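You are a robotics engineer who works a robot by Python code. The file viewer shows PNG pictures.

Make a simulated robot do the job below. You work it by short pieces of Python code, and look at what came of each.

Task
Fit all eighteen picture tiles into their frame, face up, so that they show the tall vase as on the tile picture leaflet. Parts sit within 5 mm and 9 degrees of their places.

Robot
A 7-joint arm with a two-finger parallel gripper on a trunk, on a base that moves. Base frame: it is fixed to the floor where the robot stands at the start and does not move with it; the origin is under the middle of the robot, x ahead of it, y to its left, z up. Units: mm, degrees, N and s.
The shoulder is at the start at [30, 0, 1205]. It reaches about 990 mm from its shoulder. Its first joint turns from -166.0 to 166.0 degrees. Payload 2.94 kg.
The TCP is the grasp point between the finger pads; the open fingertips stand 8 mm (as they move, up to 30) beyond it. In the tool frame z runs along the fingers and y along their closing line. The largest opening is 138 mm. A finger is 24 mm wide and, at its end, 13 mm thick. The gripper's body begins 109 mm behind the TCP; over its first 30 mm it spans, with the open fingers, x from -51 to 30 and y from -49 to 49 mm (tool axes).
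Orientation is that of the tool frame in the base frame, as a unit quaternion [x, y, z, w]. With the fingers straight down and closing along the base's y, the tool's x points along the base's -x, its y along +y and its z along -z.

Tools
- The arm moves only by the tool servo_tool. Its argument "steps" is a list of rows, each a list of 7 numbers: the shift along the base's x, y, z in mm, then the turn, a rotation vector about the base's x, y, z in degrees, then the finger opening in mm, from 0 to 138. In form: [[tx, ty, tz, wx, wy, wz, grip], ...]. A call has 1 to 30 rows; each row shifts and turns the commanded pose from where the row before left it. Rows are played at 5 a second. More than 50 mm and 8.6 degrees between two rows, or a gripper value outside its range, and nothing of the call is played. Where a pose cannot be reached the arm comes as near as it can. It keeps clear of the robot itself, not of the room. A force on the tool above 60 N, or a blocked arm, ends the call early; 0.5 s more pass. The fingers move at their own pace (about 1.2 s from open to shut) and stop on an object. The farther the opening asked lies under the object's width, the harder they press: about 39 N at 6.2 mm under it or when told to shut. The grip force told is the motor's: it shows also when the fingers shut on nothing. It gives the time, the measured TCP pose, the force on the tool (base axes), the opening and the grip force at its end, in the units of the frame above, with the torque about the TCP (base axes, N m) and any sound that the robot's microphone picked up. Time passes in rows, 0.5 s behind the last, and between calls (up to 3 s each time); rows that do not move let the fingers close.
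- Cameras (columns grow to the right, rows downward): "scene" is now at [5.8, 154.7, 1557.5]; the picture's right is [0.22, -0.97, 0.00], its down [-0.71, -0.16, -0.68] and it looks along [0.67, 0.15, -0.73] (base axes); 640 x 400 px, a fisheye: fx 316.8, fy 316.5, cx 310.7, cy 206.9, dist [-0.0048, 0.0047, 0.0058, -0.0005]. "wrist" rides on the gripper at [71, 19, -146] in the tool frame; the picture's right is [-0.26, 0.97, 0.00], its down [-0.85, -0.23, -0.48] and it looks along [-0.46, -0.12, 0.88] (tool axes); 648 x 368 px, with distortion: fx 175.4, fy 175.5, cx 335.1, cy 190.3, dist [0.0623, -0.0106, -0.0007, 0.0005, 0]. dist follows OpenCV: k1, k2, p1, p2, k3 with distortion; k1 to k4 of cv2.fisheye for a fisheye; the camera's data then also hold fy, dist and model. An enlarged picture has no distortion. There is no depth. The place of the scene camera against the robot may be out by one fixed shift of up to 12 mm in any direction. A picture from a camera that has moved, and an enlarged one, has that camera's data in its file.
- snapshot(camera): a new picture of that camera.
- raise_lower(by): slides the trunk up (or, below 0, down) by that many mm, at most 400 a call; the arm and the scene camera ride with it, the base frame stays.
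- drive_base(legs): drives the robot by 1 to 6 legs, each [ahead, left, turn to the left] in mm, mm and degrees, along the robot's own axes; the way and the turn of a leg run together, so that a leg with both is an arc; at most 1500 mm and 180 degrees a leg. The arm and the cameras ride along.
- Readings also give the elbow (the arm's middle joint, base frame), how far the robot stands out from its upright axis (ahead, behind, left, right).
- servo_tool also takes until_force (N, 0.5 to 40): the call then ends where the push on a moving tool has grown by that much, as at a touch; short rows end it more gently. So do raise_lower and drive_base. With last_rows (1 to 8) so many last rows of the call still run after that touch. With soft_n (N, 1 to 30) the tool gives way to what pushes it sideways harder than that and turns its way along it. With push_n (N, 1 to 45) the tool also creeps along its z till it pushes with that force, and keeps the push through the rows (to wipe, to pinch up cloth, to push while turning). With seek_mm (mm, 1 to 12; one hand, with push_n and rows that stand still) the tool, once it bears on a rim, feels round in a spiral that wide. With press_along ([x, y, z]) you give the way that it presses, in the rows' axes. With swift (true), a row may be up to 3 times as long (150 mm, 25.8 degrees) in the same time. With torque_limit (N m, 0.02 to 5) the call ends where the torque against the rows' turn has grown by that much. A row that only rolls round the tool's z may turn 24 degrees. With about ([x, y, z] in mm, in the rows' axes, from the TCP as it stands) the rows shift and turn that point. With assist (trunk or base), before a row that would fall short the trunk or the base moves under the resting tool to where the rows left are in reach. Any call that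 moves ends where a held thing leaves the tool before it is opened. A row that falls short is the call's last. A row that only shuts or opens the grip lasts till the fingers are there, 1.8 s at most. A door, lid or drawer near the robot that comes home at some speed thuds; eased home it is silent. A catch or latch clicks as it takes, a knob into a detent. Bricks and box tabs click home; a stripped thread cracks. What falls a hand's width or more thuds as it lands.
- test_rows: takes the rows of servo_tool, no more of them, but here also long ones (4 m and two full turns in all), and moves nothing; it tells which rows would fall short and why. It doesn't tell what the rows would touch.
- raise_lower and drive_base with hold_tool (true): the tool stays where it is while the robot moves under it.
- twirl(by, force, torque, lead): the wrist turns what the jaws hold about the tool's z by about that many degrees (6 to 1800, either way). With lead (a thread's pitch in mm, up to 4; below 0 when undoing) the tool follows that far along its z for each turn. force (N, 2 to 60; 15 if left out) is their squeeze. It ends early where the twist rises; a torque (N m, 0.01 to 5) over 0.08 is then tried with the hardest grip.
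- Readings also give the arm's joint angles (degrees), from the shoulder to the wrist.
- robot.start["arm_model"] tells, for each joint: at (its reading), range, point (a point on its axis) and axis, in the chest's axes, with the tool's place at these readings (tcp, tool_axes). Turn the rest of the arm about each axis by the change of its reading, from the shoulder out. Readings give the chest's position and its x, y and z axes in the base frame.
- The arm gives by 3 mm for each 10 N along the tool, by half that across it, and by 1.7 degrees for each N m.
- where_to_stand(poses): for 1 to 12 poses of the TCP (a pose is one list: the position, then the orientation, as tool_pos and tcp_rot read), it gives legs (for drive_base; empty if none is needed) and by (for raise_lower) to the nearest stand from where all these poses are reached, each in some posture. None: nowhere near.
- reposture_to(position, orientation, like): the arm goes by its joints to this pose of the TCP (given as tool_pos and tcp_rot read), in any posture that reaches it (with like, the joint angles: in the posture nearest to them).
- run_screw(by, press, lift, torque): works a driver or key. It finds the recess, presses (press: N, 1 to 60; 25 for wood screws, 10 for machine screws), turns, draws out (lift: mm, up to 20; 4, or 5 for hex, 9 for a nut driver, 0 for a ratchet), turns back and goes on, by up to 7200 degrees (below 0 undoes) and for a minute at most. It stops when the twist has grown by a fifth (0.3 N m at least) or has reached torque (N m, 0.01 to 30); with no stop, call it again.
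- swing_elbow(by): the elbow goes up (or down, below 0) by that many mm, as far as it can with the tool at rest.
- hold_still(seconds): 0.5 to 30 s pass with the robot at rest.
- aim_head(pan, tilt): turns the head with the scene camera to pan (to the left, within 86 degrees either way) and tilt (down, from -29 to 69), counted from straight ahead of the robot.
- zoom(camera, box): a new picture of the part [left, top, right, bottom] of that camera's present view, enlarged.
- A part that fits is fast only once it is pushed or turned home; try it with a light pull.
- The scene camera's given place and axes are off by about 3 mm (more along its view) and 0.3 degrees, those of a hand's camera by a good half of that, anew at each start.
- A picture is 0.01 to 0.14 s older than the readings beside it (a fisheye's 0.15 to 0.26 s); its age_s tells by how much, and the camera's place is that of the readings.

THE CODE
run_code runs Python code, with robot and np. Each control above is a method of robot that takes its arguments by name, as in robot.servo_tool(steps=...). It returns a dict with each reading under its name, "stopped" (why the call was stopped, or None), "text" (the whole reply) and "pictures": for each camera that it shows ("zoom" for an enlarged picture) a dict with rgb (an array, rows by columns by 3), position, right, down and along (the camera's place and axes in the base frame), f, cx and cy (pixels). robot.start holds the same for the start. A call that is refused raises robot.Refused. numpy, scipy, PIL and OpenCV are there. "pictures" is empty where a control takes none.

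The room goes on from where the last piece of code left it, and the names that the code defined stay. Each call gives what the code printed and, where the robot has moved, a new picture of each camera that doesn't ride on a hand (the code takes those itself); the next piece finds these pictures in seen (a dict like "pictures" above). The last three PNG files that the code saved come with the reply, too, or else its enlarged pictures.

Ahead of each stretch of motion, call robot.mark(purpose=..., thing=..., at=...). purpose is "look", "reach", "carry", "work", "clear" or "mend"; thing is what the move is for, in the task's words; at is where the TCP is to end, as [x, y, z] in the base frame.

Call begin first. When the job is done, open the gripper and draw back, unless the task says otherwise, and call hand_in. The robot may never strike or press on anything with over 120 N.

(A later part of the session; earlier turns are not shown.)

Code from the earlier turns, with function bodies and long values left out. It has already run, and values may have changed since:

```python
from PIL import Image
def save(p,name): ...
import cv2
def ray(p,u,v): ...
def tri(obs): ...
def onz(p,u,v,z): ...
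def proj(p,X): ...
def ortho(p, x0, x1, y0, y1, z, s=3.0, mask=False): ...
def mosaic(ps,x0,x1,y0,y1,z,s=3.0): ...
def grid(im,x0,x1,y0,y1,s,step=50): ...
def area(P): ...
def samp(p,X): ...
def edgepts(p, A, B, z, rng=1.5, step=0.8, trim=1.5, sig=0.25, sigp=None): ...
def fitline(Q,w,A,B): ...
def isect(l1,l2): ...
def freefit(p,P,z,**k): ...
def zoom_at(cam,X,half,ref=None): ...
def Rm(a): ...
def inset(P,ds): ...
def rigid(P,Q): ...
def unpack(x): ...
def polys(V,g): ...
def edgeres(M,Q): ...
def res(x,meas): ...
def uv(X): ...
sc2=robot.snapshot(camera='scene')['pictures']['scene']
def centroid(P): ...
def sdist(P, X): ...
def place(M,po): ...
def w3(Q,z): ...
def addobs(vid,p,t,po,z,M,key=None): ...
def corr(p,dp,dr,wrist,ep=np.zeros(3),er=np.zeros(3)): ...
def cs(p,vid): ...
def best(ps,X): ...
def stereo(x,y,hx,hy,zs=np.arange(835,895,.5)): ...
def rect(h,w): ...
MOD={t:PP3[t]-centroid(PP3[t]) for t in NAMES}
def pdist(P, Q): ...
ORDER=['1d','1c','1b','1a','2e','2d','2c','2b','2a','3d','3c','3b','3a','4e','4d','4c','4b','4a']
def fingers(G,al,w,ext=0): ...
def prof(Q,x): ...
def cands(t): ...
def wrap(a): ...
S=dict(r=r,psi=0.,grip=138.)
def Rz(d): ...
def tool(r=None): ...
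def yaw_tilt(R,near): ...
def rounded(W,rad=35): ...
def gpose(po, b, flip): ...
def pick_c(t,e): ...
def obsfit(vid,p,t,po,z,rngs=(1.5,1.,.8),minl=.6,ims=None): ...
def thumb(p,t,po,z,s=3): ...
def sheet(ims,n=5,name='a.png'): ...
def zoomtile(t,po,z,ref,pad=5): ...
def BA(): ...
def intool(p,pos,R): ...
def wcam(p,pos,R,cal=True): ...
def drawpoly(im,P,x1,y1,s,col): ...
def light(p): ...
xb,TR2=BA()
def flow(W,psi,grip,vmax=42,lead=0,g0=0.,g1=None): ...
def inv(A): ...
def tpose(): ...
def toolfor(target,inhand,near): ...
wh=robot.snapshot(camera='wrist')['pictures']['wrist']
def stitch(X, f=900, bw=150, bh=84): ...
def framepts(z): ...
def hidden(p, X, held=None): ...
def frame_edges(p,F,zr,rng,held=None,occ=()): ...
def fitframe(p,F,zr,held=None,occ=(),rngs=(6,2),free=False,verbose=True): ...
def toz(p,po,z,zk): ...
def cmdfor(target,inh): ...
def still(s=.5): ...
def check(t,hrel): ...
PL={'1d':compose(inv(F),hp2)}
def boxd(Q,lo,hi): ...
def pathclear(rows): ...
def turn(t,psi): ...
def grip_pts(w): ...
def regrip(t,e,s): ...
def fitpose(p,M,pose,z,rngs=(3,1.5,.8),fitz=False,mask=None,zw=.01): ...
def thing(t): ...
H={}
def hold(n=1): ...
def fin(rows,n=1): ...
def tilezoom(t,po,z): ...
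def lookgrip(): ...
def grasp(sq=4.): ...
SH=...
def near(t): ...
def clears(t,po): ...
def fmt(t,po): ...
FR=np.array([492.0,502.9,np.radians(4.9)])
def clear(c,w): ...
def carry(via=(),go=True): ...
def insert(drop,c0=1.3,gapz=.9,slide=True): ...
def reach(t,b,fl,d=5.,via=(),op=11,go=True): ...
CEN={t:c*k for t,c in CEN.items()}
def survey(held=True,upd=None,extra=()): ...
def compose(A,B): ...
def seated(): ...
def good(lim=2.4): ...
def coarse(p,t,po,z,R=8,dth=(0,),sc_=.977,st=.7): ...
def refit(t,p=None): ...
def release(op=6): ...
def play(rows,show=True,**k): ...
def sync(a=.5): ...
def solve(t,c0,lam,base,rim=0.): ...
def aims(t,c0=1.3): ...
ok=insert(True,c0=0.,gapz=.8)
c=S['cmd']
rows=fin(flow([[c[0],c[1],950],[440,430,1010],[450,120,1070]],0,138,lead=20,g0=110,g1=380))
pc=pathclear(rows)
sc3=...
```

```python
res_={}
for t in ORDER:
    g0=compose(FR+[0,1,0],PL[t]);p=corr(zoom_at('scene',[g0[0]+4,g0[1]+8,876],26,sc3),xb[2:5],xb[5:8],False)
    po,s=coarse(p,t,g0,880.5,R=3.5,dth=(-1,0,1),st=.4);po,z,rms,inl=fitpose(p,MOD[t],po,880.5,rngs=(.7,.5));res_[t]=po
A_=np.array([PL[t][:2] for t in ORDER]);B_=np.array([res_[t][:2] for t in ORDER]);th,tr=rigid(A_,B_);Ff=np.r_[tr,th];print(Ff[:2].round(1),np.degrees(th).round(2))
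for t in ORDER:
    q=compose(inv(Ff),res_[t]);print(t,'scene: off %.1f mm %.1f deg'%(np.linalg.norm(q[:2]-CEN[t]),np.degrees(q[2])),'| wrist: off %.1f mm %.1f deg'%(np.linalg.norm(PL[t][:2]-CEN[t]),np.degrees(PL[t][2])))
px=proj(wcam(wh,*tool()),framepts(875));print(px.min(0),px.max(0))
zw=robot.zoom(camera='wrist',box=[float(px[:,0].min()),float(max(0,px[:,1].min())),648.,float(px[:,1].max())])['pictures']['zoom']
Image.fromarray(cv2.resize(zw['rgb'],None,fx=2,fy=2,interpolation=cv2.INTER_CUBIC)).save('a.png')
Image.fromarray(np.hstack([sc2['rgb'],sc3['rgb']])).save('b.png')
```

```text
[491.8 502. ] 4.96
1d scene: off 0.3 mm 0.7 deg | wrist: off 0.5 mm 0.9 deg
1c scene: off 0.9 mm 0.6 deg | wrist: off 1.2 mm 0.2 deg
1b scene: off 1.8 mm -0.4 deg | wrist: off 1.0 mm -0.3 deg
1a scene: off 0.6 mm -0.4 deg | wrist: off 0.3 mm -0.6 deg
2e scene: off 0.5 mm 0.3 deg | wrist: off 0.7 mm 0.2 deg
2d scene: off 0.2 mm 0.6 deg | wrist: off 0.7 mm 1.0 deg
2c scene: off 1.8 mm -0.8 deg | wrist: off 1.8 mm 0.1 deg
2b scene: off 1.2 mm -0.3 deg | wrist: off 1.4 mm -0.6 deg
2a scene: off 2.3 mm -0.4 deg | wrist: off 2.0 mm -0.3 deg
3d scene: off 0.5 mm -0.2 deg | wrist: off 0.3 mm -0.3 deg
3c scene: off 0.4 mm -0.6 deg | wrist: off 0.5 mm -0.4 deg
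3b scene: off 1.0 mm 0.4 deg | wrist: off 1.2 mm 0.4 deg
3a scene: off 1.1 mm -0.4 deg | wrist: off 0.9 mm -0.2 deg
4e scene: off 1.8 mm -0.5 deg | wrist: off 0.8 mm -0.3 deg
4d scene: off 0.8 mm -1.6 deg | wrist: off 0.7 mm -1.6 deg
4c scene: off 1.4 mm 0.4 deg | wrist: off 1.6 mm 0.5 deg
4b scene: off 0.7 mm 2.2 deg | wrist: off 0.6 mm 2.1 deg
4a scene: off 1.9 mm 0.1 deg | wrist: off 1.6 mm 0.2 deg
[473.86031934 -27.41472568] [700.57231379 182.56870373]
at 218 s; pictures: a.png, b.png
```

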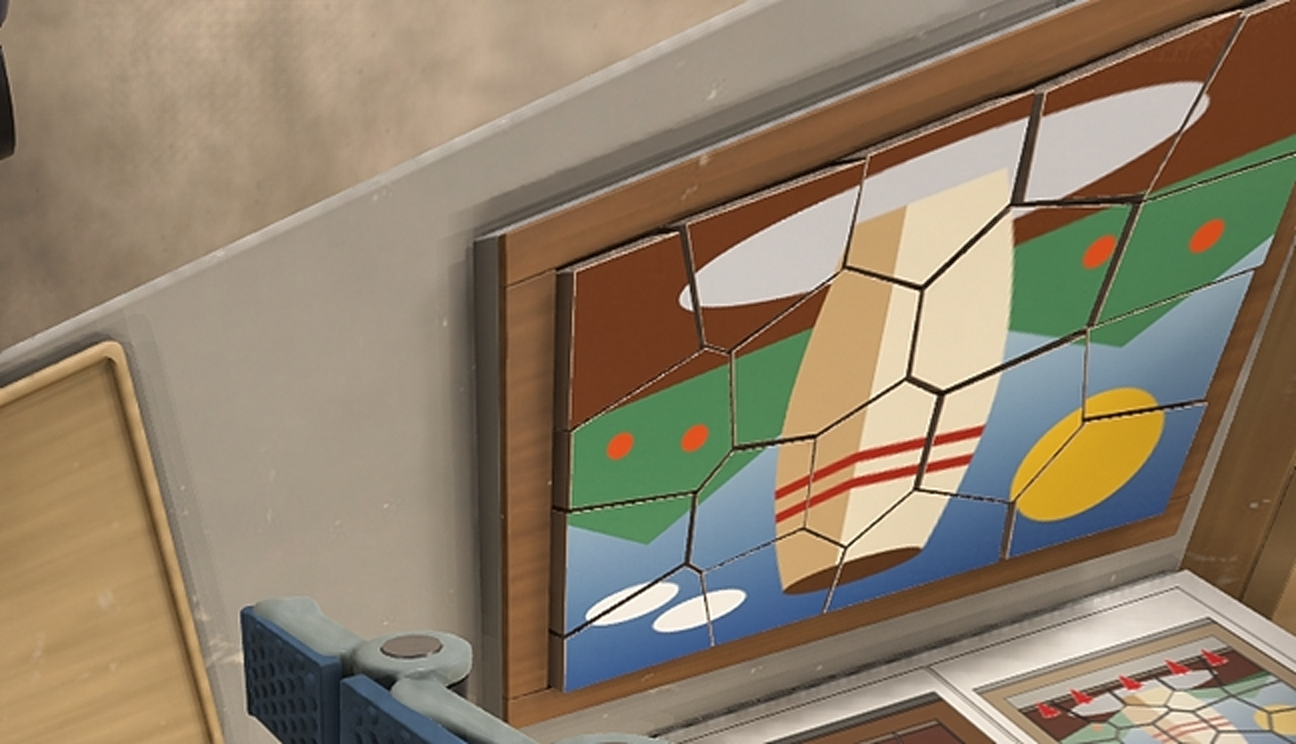

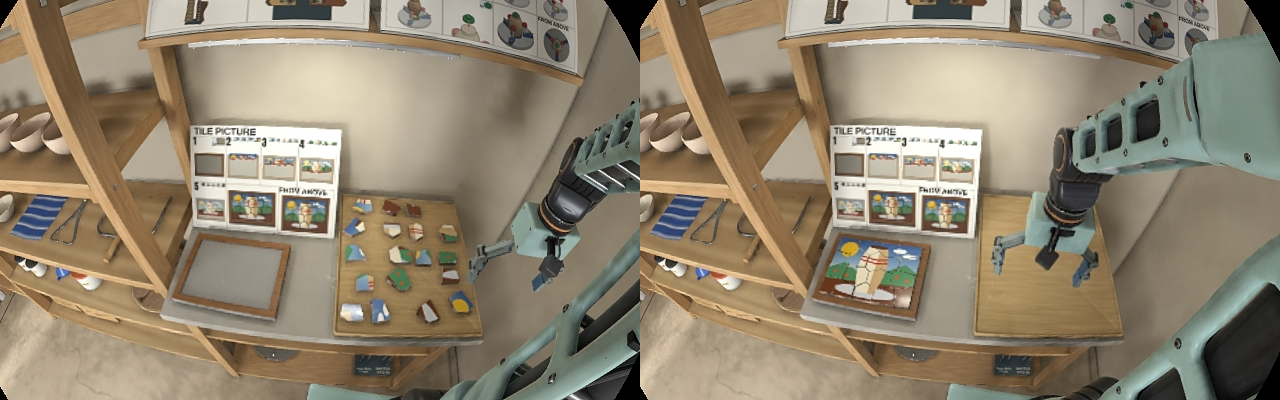

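Request:
hand_in()

```text
Handed in.
```

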